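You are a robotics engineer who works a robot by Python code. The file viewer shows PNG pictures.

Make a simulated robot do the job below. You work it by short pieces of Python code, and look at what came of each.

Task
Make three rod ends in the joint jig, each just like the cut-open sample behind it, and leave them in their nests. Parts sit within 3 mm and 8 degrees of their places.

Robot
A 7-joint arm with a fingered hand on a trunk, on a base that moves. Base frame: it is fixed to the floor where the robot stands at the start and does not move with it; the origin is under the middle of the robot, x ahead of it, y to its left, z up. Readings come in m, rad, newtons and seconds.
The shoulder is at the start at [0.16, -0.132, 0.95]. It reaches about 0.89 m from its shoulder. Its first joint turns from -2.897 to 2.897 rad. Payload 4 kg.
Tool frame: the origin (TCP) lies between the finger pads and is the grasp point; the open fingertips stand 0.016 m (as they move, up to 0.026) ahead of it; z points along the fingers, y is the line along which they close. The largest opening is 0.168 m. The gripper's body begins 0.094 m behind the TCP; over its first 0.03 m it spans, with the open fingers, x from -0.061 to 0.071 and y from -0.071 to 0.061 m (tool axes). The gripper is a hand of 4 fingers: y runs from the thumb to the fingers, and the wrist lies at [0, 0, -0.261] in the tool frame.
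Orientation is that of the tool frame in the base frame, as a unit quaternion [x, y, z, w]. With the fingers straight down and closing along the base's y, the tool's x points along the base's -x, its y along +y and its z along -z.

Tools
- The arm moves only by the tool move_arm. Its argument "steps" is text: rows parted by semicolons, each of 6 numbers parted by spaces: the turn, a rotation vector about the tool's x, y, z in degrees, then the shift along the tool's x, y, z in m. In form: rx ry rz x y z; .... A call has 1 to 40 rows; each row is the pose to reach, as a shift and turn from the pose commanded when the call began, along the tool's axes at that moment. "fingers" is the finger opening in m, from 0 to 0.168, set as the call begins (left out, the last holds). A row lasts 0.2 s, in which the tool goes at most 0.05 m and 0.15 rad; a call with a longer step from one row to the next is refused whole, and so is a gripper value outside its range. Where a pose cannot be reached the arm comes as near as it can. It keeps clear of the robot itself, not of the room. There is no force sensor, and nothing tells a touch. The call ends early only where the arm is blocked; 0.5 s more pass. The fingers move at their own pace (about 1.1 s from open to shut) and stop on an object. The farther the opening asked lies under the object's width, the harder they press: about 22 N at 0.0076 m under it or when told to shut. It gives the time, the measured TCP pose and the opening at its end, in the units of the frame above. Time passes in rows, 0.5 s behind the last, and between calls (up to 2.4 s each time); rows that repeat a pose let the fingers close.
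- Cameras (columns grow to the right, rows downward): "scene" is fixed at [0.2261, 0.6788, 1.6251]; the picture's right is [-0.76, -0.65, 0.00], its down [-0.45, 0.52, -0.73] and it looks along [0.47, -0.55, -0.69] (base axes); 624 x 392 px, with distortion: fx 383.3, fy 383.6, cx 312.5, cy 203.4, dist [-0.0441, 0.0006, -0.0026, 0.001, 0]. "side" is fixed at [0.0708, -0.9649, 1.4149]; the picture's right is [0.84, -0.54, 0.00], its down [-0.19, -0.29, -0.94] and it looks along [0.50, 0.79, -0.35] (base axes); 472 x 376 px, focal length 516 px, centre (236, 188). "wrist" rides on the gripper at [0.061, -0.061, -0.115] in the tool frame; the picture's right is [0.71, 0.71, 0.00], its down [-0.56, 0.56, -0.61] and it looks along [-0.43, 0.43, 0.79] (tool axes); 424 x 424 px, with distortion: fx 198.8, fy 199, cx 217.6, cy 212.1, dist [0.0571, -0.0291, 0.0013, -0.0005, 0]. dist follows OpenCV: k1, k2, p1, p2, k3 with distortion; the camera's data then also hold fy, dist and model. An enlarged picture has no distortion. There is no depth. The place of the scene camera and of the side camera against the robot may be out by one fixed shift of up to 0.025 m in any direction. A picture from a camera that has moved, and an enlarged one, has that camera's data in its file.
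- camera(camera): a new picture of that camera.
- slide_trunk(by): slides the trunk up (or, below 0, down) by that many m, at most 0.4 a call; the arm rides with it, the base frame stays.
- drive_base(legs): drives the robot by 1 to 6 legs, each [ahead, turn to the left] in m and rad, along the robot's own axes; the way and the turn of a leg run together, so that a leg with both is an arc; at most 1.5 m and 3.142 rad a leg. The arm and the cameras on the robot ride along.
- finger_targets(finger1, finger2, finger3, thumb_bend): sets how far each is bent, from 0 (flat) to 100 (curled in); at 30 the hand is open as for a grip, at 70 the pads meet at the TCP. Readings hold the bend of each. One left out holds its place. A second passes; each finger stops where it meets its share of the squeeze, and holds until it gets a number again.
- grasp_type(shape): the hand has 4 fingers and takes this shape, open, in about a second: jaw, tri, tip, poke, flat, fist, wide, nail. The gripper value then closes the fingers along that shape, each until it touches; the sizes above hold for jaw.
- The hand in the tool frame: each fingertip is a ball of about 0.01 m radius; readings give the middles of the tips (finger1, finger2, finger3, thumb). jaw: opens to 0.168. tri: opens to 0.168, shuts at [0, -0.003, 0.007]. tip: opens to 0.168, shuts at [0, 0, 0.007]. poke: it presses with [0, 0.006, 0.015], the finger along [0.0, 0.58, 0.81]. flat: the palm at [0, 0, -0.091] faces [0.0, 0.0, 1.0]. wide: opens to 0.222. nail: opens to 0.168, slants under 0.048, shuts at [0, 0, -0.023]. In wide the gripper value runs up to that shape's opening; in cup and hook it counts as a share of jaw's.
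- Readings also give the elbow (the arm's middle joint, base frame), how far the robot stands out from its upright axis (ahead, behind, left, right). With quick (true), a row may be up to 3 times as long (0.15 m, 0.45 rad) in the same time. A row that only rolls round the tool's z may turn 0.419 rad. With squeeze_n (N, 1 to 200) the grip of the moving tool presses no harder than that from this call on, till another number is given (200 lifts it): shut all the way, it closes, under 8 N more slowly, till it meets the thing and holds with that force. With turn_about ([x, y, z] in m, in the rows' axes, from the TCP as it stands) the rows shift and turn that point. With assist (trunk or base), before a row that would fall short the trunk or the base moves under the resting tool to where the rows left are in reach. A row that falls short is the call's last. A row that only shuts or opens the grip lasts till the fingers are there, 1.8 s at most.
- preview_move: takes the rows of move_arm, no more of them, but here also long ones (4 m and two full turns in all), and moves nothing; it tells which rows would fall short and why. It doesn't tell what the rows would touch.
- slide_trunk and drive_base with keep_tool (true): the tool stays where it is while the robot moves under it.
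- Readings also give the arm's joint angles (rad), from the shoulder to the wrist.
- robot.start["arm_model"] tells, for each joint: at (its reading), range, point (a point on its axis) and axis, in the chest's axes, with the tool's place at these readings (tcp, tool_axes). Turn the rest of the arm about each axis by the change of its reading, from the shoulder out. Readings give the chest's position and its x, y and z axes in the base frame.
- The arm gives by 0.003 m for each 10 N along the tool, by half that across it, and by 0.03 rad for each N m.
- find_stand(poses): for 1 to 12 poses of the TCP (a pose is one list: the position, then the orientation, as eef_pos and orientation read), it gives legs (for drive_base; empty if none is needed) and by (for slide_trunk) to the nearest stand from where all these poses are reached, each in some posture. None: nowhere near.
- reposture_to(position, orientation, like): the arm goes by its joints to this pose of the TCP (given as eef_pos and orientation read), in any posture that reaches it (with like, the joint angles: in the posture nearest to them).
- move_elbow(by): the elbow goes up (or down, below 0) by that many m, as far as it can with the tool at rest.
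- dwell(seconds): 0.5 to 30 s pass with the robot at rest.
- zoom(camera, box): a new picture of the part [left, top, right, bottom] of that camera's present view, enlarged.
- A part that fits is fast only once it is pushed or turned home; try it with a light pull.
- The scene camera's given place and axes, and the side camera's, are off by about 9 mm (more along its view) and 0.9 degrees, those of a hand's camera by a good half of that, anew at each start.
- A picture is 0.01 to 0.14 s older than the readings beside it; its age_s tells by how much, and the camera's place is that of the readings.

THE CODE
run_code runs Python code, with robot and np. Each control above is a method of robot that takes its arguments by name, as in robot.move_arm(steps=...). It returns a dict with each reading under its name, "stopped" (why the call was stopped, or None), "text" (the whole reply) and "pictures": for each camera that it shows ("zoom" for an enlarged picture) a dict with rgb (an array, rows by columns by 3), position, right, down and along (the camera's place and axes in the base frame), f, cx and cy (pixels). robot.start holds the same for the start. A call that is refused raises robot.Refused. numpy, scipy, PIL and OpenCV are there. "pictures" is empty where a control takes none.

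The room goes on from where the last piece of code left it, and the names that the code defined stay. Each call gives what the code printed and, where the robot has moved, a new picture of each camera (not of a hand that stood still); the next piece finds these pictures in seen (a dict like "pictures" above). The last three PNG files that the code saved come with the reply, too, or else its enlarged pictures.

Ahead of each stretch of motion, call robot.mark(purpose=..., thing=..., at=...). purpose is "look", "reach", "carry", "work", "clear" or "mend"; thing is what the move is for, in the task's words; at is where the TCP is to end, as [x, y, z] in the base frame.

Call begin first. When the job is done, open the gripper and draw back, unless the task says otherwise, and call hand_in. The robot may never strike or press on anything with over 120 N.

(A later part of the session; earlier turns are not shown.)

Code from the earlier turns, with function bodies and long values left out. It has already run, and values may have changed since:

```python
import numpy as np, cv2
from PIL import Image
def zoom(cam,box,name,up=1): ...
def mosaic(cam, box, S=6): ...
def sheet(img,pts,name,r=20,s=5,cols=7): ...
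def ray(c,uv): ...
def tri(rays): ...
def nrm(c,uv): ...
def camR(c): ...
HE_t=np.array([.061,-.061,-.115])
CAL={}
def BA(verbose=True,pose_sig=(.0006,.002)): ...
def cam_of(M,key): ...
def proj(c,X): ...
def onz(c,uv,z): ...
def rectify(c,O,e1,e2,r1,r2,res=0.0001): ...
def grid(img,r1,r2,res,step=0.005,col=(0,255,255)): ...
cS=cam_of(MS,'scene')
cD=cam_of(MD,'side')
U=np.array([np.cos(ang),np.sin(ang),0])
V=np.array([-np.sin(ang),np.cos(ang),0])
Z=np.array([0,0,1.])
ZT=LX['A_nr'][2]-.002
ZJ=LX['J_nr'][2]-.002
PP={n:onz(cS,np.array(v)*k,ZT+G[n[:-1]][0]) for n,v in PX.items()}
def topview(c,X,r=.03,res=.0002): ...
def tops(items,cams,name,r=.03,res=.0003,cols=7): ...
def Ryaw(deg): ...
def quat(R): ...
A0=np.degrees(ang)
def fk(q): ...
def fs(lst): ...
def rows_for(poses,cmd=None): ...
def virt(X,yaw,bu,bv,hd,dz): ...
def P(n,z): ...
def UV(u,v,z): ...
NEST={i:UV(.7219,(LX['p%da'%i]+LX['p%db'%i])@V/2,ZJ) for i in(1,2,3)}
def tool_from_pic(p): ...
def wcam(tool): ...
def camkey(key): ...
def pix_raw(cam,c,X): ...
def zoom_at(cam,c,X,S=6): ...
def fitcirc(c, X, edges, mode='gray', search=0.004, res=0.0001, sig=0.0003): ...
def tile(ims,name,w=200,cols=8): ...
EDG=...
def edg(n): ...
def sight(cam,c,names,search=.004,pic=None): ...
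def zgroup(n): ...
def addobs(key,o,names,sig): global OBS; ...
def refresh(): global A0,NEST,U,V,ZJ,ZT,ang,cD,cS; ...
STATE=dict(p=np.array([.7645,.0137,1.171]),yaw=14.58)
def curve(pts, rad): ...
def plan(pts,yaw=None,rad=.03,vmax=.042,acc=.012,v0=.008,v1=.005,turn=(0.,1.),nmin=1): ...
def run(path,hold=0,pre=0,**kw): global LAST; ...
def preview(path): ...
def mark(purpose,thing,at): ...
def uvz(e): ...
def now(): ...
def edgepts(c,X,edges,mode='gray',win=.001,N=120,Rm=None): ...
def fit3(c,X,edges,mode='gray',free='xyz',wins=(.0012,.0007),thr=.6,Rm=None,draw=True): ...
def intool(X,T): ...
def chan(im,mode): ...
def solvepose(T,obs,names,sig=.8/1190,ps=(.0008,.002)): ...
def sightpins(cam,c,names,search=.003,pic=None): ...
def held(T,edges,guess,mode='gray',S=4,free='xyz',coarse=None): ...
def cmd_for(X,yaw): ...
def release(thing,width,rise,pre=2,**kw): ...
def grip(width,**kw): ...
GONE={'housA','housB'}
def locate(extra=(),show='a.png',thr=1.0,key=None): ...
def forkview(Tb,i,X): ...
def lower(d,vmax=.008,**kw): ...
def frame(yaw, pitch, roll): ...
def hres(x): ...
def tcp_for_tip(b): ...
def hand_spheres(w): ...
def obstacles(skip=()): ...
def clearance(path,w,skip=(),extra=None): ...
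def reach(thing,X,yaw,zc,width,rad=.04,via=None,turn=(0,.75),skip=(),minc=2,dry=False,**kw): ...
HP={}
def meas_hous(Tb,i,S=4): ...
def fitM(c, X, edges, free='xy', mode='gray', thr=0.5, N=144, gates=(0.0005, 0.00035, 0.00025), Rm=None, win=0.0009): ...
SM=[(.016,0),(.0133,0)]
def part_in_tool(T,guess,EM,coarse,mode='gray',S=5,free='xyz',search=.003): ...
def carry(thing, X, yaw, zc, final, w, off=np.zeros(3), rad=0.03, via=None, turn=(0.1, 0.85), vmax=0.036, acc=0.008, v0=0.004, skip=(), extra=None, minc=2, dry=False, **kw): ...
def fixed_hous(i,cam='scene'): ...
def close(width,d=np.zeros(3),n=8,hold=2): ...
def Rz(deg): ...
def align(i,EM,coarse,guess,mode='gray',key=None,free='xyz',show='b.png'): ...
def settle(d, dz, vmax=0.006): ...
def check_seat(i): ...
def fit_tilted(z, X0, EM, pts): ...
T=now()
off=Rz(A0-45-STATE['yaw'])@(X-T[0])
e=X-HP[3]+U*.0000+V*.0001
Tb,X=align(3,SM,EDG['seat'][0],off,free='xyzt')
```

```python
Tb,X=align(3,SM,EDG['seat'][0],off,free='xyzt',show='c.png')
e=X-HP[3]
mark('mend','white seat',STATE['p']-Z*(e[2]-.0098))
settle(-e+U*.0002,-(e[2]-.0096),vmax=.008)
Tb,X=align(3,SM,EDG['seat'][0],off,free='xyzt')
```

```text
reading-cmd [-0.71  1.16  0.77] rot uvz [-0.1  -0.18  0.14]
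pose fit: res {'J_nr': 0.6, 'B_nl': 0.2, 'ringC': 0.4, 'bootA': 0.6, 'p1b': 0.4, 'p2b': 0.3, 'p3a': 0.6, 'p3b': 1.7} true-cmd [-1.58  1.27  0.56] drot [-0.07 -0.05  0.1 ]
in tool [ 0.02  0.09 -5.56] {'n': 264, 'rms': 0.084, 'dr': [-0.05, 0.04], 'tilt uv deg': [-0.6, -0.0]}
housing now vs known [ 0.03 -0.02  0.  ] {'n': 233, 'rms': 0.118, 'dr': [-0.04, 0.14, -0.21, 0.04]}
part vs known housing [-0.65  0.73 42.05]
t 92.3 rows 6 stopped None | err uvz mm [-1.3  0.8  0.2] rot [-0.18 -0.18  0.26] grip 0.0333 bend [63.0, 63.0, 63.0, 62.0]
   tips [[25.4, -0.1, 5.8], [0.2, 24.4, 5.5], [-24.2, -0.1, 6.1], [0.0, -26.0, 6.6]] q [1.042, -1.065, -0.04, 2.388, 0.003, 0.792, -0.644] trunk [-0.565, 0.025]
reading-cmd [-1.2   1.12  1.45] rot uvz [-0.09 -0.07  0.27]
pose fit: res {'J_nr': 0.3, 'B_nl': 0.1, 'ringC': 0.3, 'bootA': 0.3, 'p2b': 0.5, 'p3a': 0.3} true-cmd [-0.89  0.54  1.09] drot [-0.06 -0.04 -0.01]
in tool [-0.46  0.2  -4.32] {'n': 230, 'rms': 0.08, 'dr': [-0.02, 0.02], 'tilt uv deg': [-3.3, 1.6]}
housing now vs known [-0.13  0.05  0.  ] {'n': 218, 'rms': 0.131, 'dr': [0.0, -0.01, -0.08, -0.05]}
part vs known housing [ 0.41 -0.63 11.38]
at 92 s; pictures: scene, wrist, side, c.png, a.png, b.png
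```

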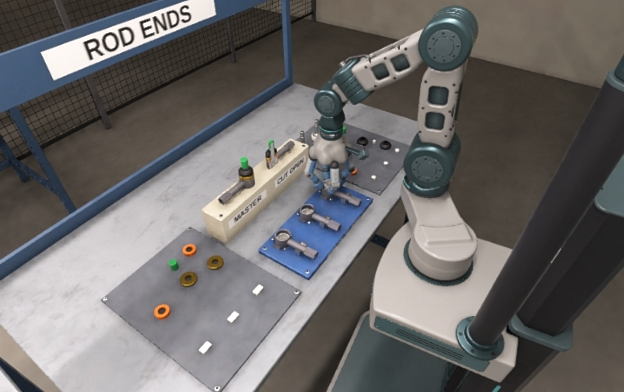

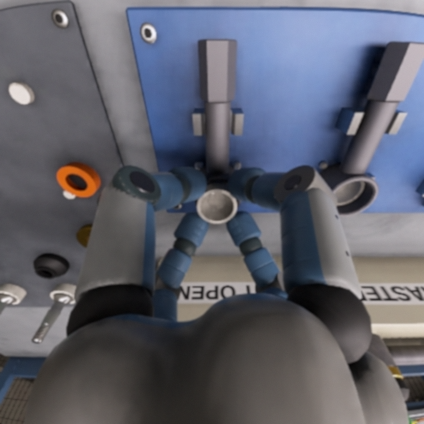

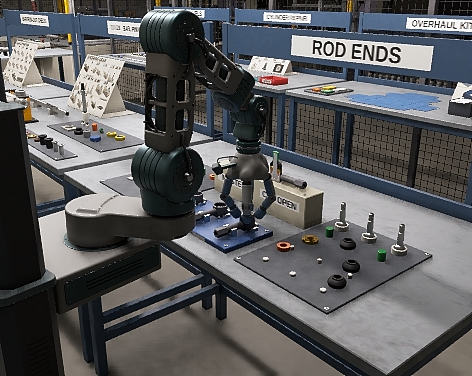

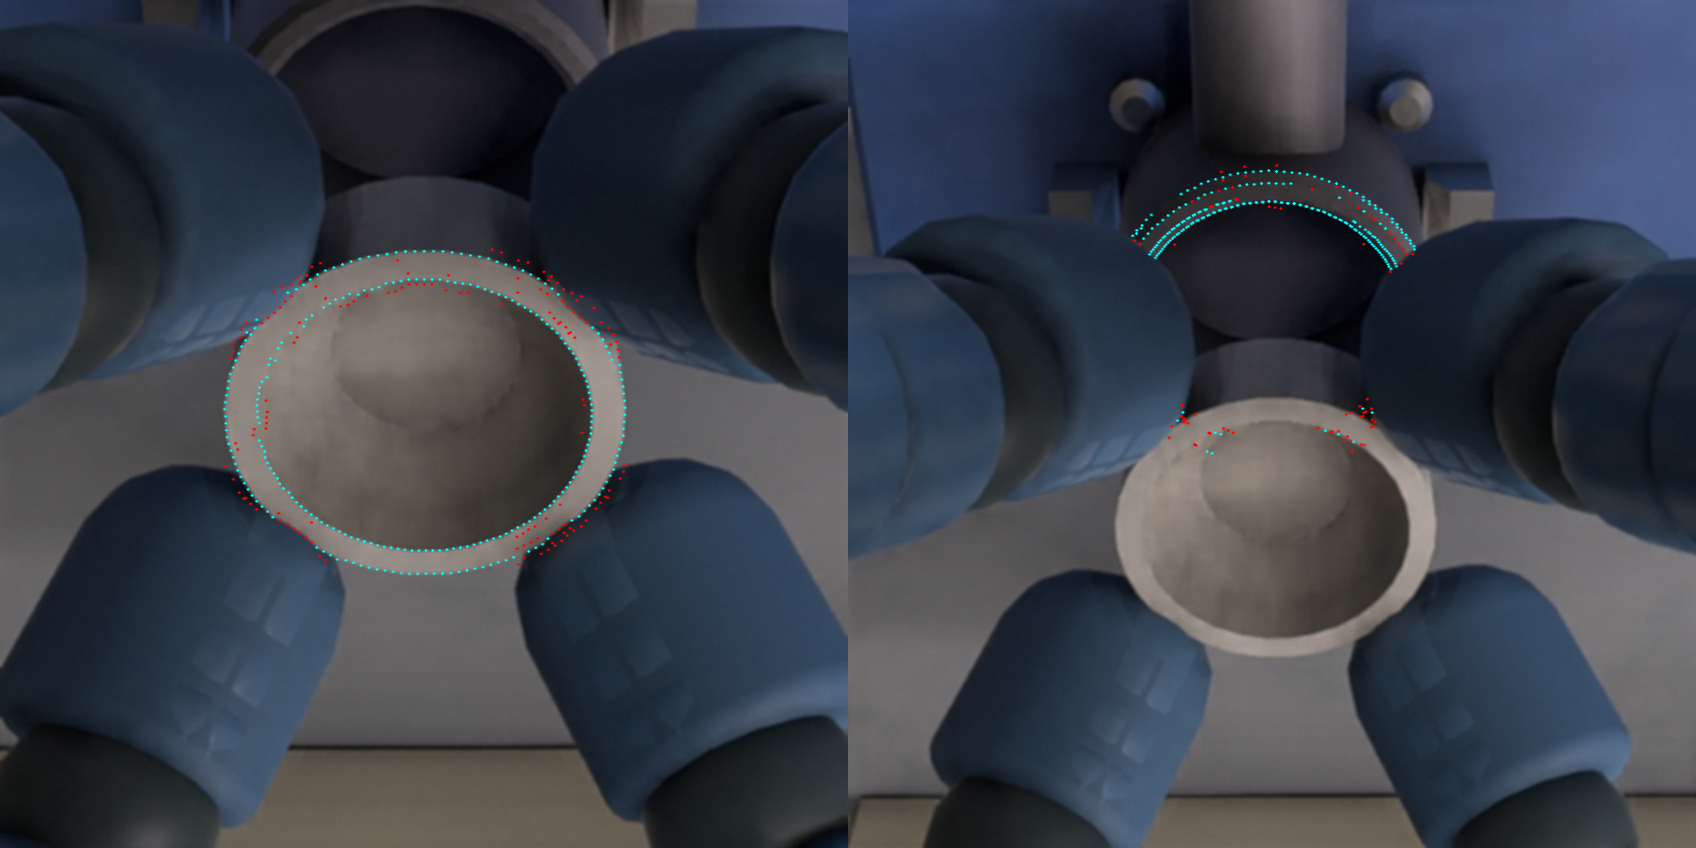

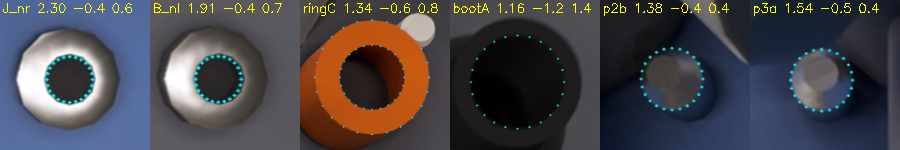

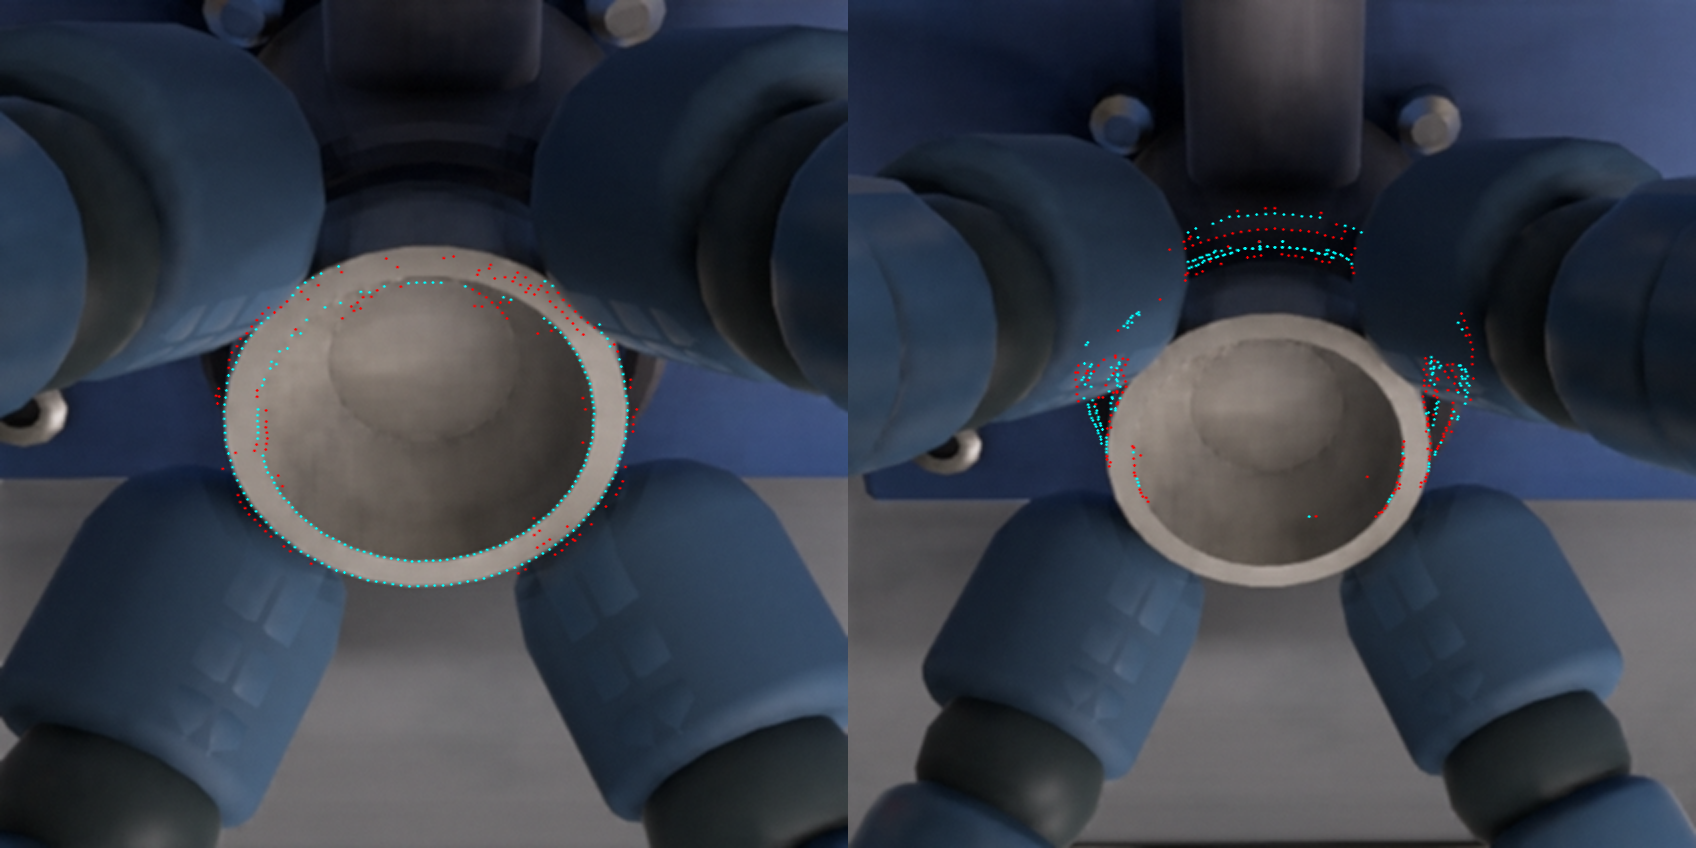

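```python
run([(STATE['p']-U*.0011+V*.0008,STATE['yaw']),(STATE['p']-U*.0011+V*.0008-Z*.0006,STATE['yaw'])])
Tb,X=align(3,SM,EDG['seat'][0],off+Z*.001,free='xyzt')
zd=zoom_at('side',camkey('side'),NEST[3]+Z*.033,12); Image.fromarray(zd['rgb']).resize((944,752),Image.LANCZOS).save('c.png')
```

```text
t 92.7 rows 2 stopped None | err uvz mm [-1.2 -0.8  0.6] rot [-0.15 -0.07  0.15] grip 0.0337 bend [63.0, 63.0, 63.0, 62.0]
   tips [[25.4, -0.1, 5.8], [0.2, 24.4, 5.5], [-24.2, -0.1, 6.1], [0.0, -26.0, 6.6]] q [1.044, -1.066, -0.044, 2.395, 0.003, 0.787, -0.641] trunk [-0.565, 0.025]
reading-cmd [-0.14  0.87  0.26] rot uvz [-0.09 -0.27  0.32]
pose fit: res {'J_fr': 2.2, 'J_nr': 0.9, 'B_nl': 0.5, 'ringC': 0.1, 'bootA': 0.3, 'p2b': 0.6} true-cmd [-0.77 -0.06  0.51] drot [-0.05  0.02 -0.05]
in tool [-0.47  0.31 -4.03] {'n': 217, 'rms': 0.067, 'dr': [-0.02, 0.02], 'tilt uv deg': [-4.5, 2.0]}
housing now vs known [0.06 0.16 0.  ] {'n': 242, 'rms': 0.133, 'dr': [0.0, 0.06, -0.06, 0.04]}
part vs known housing [-0.57 -0.32 10.48]
at 93 s; pictures: scene, wrist, side, a.png, b.png, c.png
```

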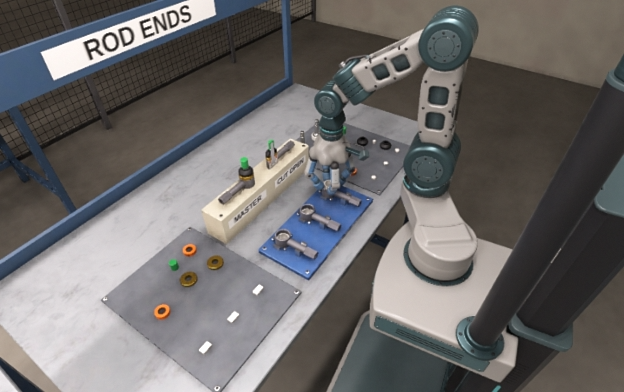

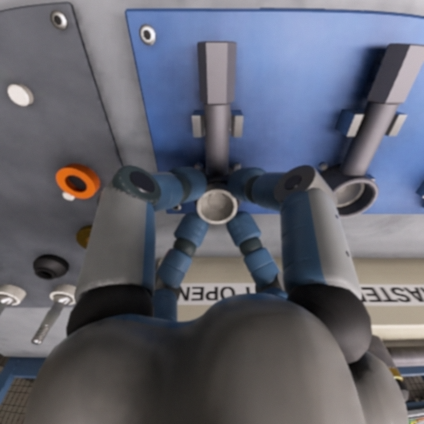

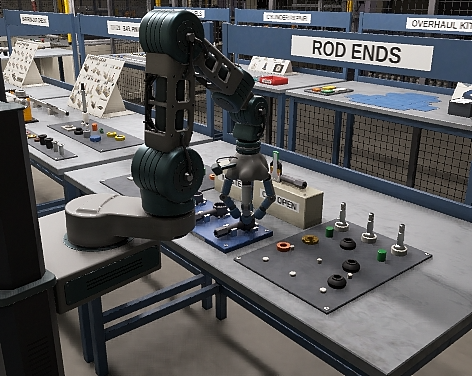

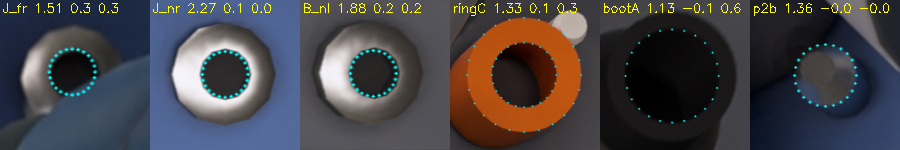

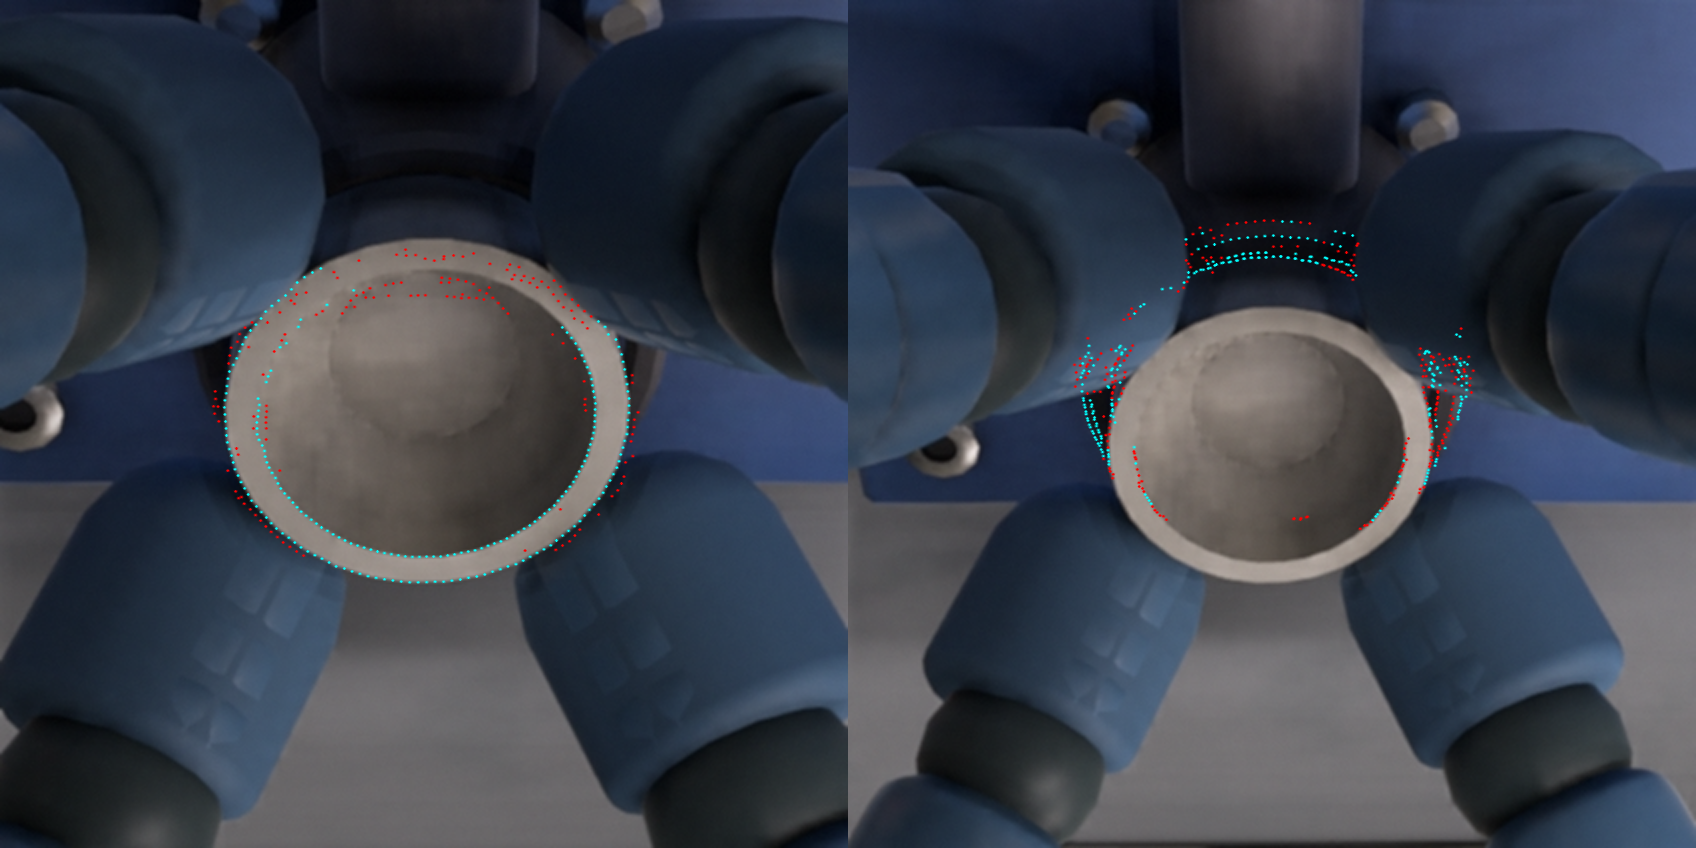

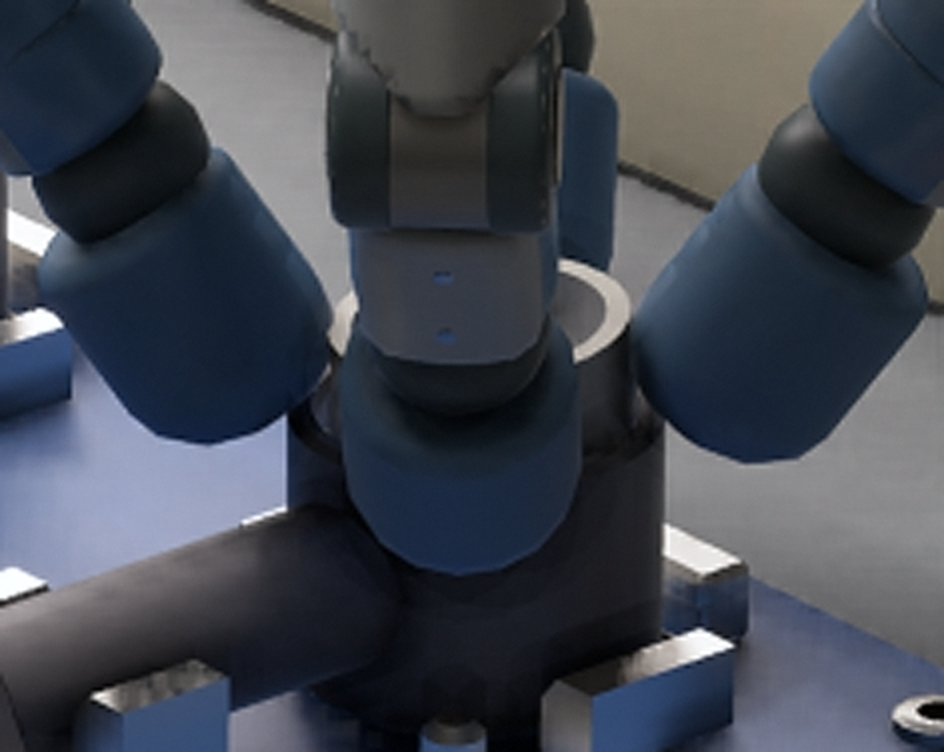

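```python
release('white seat',.042,.026); check_seat(3)
zd=zoom_at('side',camkey('side'),NEST[3]+Z*.033,12); Image.fromarray(zd['rgb']).resize((944,752),Image.LANCZOS).save('c.png')
```

```text
t 94.4 rows 5 stopped None | err uvz mm [-1.7 -0.3 -0.6] rot [-0.18 -0.18  0.15] grip 0.0429 bend [60.0, 60.0, 60.0, 60.0]
   tips [[30.4, 0.7, 6.0], [0.4, 30.7, 6.9], [-29.9, 0.0, 7.0], [0.8, -31.6, 7.3]] q [1.042, -1.066, -0.11, 2.36, 0.005, 0.89, -0.641] trunk [-0.565, 0.025]
reading-cmd [-0.63 -0.95  0.29] rot uvz [-0.16 -0.23  0.24]
pose fit: res {'J_nr': 0.1, 'B_nl': 0.1, 'ringC': 0.4, 'bootA': 0.2, 'p3a': 0.2} true-cmd [-1.33 -0.09 -0.19] drot [ 0.01 -0.01 -0.  ]
housing now vs known [ 0.07 -0.22  0.  ] {'n': 352, 'rms': 0.114, 'dr': [-0.02, 0.0, -0.02, 0.01]}
seat top vs rim [-4.32 -0.09 -6.87] {'n': 103, 'rms': 0.161, 'dr': [0.01, 0.01]}
at 94 s; pictures: scene, wrist, side, a.png, c.png
```

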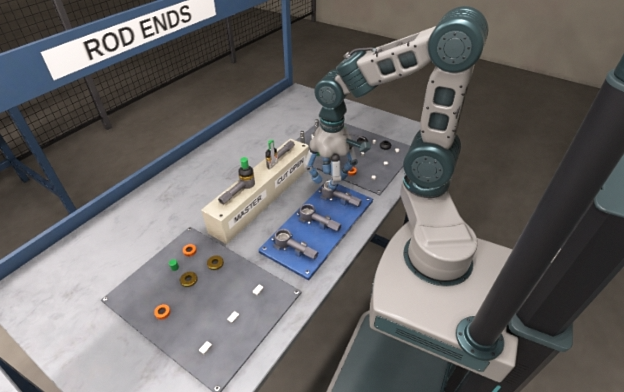

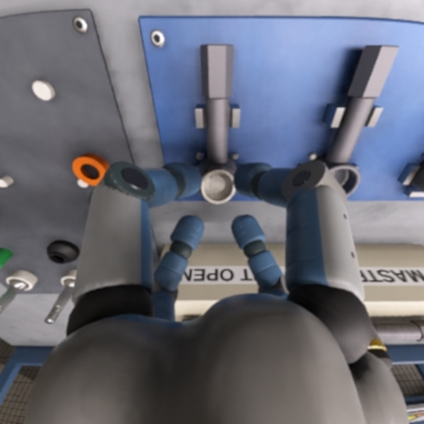

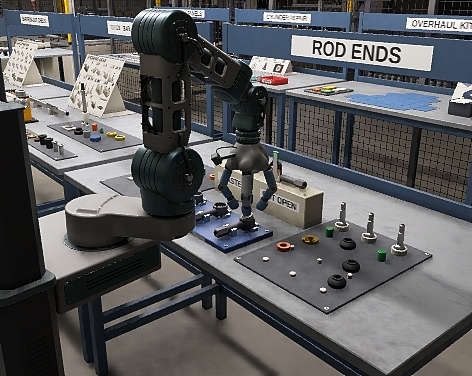

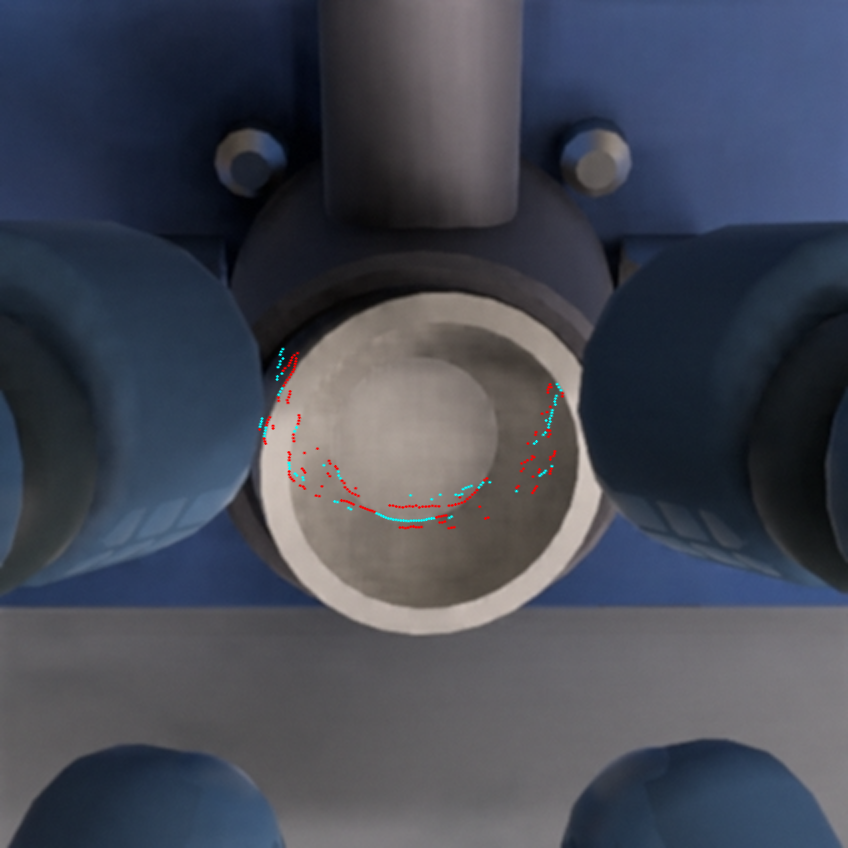

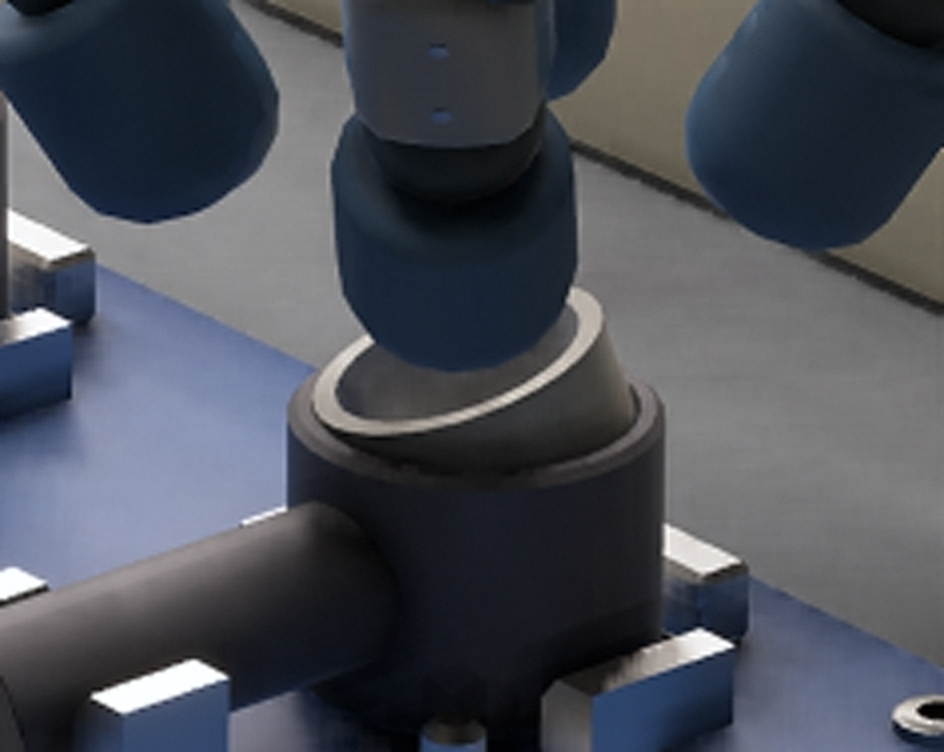

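```python
Tb=locate(show=None)
d=HP[3]-Tb[0]; dz=(HP[3][2]+.0183)-Tb[0][2]; print(uvz(d),dz)
p=STATE['p']; h=np.r_[d[:2],0]
path=[(p+h*min(1,f*3)+Z*dz*f,STATE['yaw']) for f in(.06,.2,.37,.52,.66,.78,.9,1)]
mark('mend','white seat',path[-1][0])
run(path,fingers=.007,squeeze_n=8)
top=STATE['p']+Z*.028; mark('clear','white seat',top)
run(plan([top],vmax=.02,acc=.008,v0=.006,v1=.008),fingers=.040)
check_seat(3)
```

```text
reading-cmd [-0.63 -0.95  0.29] rot uvz [-0.16 -0.23  0.24]
pose fit: res {'J_nr': 0.1, 'B_nl': 0.1, 'ringC': 0.4, 'bootA': 0.2, 'p3a': 0.2} true-cmd [-1.33 -0.09 -0.21] drot [ 0.   -0.01 -0.  ]
[  0.73   0.44 -39.79] -0.021489415179327453
t 96.3 rows 8 stopped None | err uvz mm [-0.6  0.4 -0.4] rot [-0.07 -0.22  0.26] grip 0.006 bend [68.0, 68.0, 68.0, 69.0]
   tips [[12.8, 0.4, 6.3], [0.4, 13.1, 6.6], [-13.5, 0.0, 7.2], [-0.3, -13.1, 7.1]] q [1.035, -1.059, -0.058, 2.391, 0.003, 0.806, -0.639] trunk [-0.565, 0.025]
t 97.4 rows 3 stopped None | err uvz mm [-1.7  1.9  0.7] rot [-0.07 -0.22  0.15] grip 0.037 bend [61.0, 61.0, 61.0, 61.0]
   tips [[29.5, -0.3, 7.4], [0.3, 28.2, 7.4], [-29.0, 0.2, 6.6], [0.0, -29.0, 6.8]] q [1.091, -1.138, -0.096, 2.316, 0.005, 0.92, -0.62] trunk [-0.565, 0.025]
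reading-cmd [-1.23  0.35  1.03] rot uvz [-0.19 -0.13  0.2 ]
pose fit: res {'J_nr': 0.3, 'B_nl': 0.2, 'ringC': 0.5, 'bootA': 0.2, 'p1b': 0.2, 'p2b': 0.7, 'p3a': 0.6} true-cmd [-1.67  1.63  0.29] drot [-0.02 -0.03  0.08]
housing now vs known [-0.09  0.01  0.  ] {'n': 455, 'rms': 0.106, 'dr': [-0.06, 0.08, 0.01, -0.05]}
seat top vs rim [ -1.41  -0.13 -10.95] {'n': 241, 'rms': 0.092, 'dr': [-0.04, 0.05]}
at 97 s; pictures: scene, wrist, side, a.png
```

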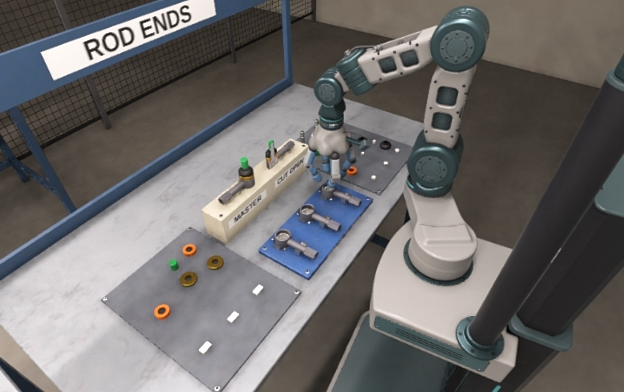

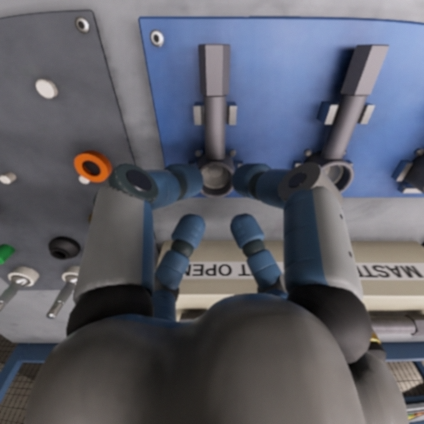

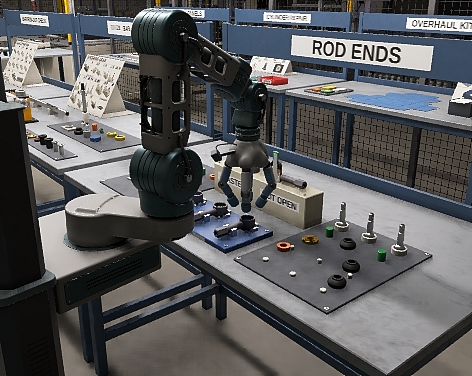

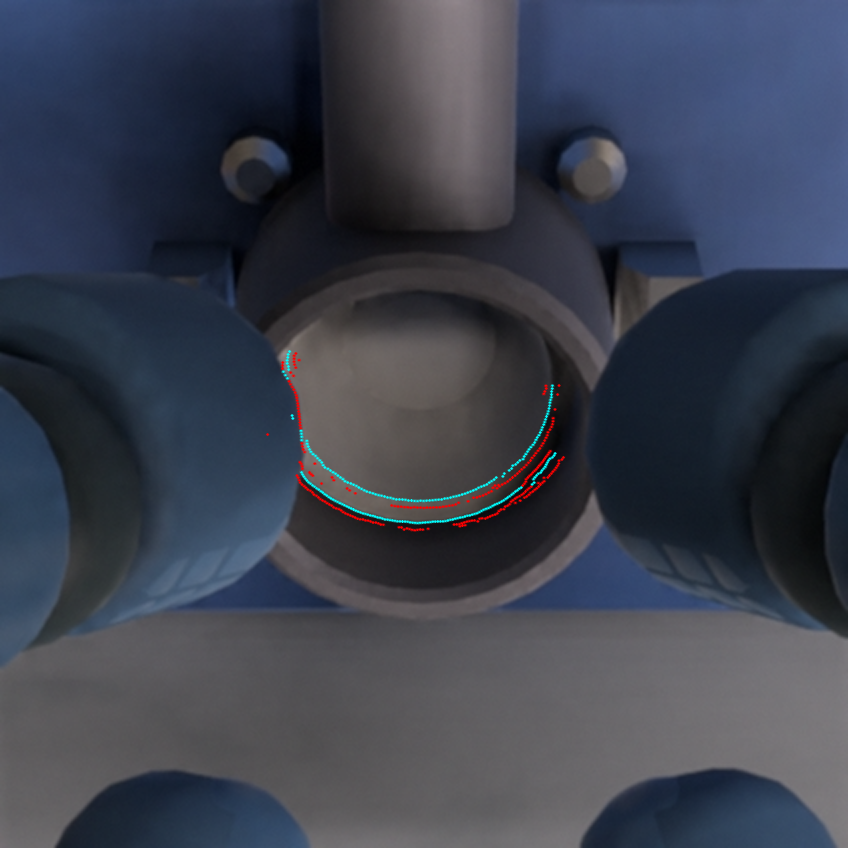

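```python
s=BA(verbose=False); old=dict(NEST); refresh()
for i in HP: HP[i]=HP[i]+NEST[i]-old[i]
print(CAL['he'][0]-HE_t,uvz(NEST[2]-old[2]))
ims=[]
for n in('studA','studB','studC'):
    rays=[]
    for c in(cS,cD):
        Y,sc,im=fitcirc(c,PP[n],[(.0042,1)],'gray',.003); rays.append(ray(c,proj(c,Y))); ims.append((n,im))
    X,e=tri(rays); print(n,uvz(X-Z*ZT),np.round(e,5),uvz(PP[n]-Z*ZT))
tile(ims,'a.png',250,6)
r1=(-.025,.025);r2=(-.005,.08);res=.0001
vd=cD['along'].copy()
ims=[]
for n in('studA','studB','studC'):
    O=np.r_[PP[n][:2],ZT]; d=O-cD['position']; d[2]=0; d/=np.linalg.norm(d); ims.append(grid(rectify(cD,O,np.cross(d,Z),Z,r1,r2,res),r1,r2,res))
Image.fromarray(np.hstack(ims)).save('b.png')
```

```text
[ 0.0063 -0.0064 -0.0074] [-0.07 -0.51 -0.06]
studA [ 916.13 -230.82   73.06] [0.0001 0.0001] [ 916.19 -230.94   72.5 ]
studB [ 916.25 -315.73   73.03] [0.0001 0.0001] [ 915.91 -314.7    72.5 ]
studC [ 916.13 -400.48   73.13] [0. 0.] [ 915.61 -399.95   72.5 ]
at 97 s; pictures: a.png, b.png
```

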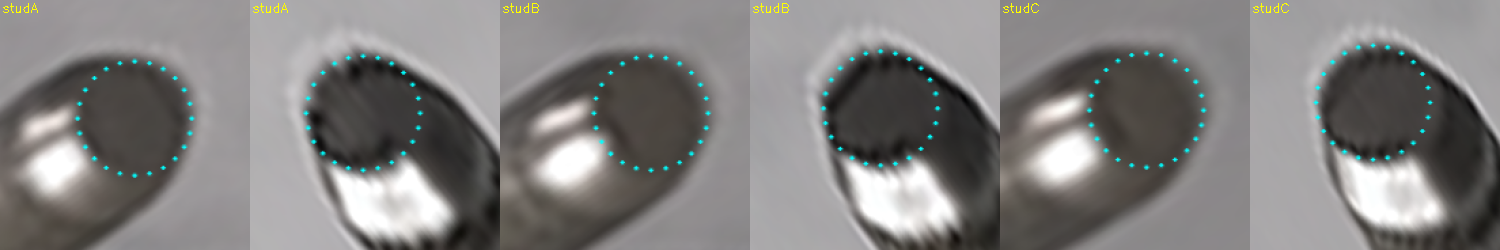

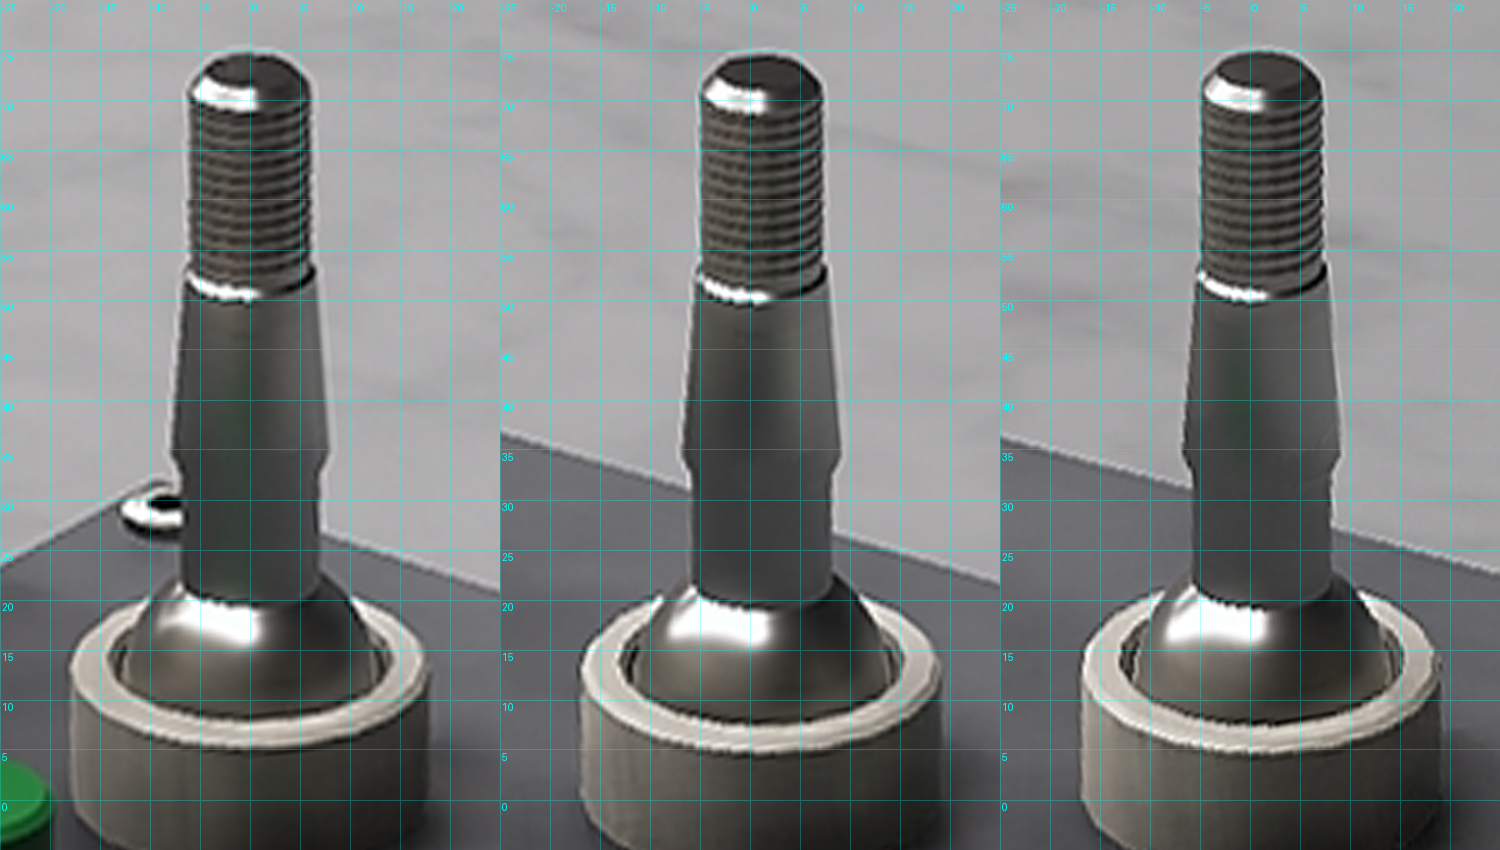

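```python
for n,(u,v) in dict(studA=(.91615,-.23082),studB=(.9162,-.31573),studC=(.91613,-.40048)).items(): PP[n]=UV(u,v,ZT+.073)
BIAS=np.array([-.0013,.0,.0003]); GC=Ryaw(A0-45).T@(U*.0+V*.0002)
reach('ball stud',P('studA',ZT+.0675),A0-36,ZT+.125,.030,rad=.03,via=[UV(.79,-.215,ZT+.122)],skip=['studA'],turn=(.1,.7))
T=now()
STM=[(.0042,0),(.006,-.0018)]
X,im=part_in_tool(T,Z*.0055,STM,[(.0042,1)],S=6,free='xy'); Image.fromarray(im).save('a.png')
```

```text
clearance [('block', 22.7), ('nest3', 29.8), ('samples', 35.6)] 12 every row is in reach
t 100.1 rows 12 stopped None | err uvz mm [-2.1 -0.9 -1.5] rot [ 0.    0.   -0.13] grip 0.0305 bend [63.0, 63.0, 63.0, 62.0]
   tips [[25.5, -0.2, 6.8], [0.2, 24.5, 7.3], [-24.8, 0.0, 7.6], [0.1, -24.3, 6.6]] q [0.988, -0.607, 0.606, 1.421, 0.002, 1.115, -1.194] trunk [-0.565, 0.025]
reading-cmd [-0.11  0.36 -0.79] rot uvz [-0.1  -0.02 -0.08]
in tool [1.9  0.49 5.5 ] {'n': 171, 'rms': 0.103, 'dr': [0.23, -0.0]}
at 100 s; pictures: scene, wrist, side, a.png
```

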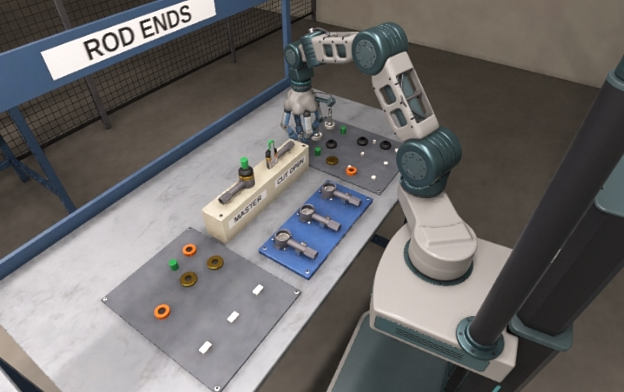

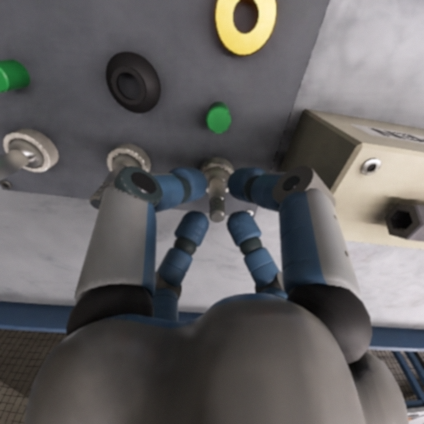

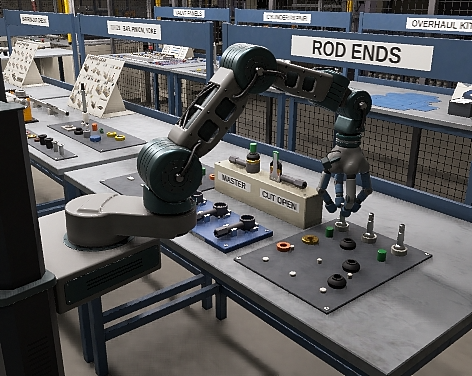

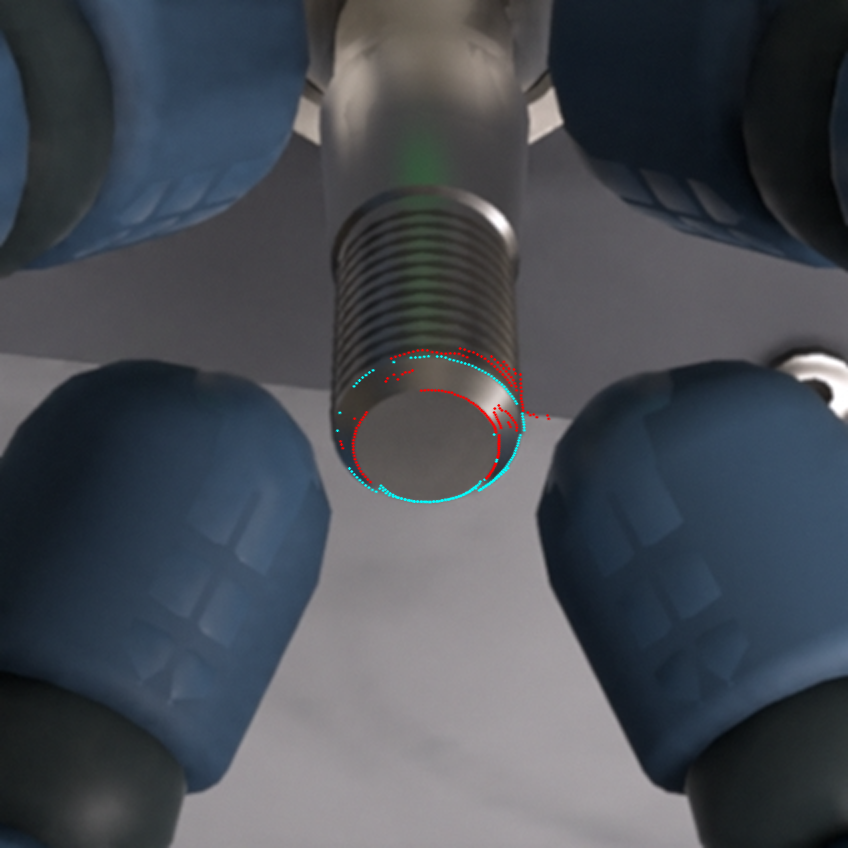

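```python
STM=[(.0045,0),(.006,-.0015)]
Tb=locate(show=None); print('stud known in tool',uvz(PP['studA']-Tb[0]))
X,im=part_in_tool(Tb,np.r_[0,0,PP['studA'][2]-Tb[0][2]],STM,[(.0045,1)],S=6,free='xy')
d=X-Tb[0]-Ryaw(STATE['yaw'])@GC; d[2]=0
close(.002,d,n=10,hold=2)
Tb=locate(show=None)
X,im=part_in_tool(Tb,np.r_[0,0,PP['studA'][2]-Tb[0][2]],STM,[(.0045,1)],S=6,free='xy'); Image.fromarray(im).save('a.png'); print('vs known',uvz(X-PP['studA']))
zd=zoom_at('side',camkey('side'),PP['studA']-Z*.025,8); Image.fromarray(zd['rgb']).resize((944,752),Image.LANCZOS).save('c.png')
```

```text
reading-cmd [-0.11  0.36 -0.79] rot uvz [-0.1  -0.02 -0.08]
pose fit: res {'S_r': 0.3, 'coverC': 0.9, 'bootA': 0.6} true-cmd [-2.08 -0.   -0.79] drot [-0.02  0.06 -0.05]
stud known in tool [0.74 0.2  6.59]
in tool [ 0.92 -0.52  6.59] {'n': 165, 'rms': 0.126, 'dr': [-0.0, 0.04]}
t 101.1 rows 3 stopped None | err uvz mm [-0.9 -0.1 -0.8] rot [-0.03 -0.11 -0.13] grip 0.005 bend [67.0, 67.0, 68.0, 69.0]
   tips [[14.1, -0.3, 7.3], [-0.1, 13.2, 7.7], [-14.2, -0.1, 7.6], [-0.5, -14.3, 7.3]] q [0.984, -0.604, 0.611, 1.414, 0.002, 1.117, -1.194] trunk [-0.565, 0.025]
reading-cmd [-1.55  0.49  0.07] rot uvz [-0.12 -0.06 -0.09]
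pose fit: res {'S_r': 0.4, 'coverC': 1.0, 'bootA': 0.6} true-cmd [-1.45  0.34 -0.85] drot [-0.02  0.02 -0.05]
in tool [-1.77 -3.48  6.65] {'n': 186, 'rms': 0.137, 'dr': [-0.01, 0.01]}
vs known [-0.94 -4.05  0.  ]
at 101 s; pictures: scene, wrist, side, a.png, c.png
```

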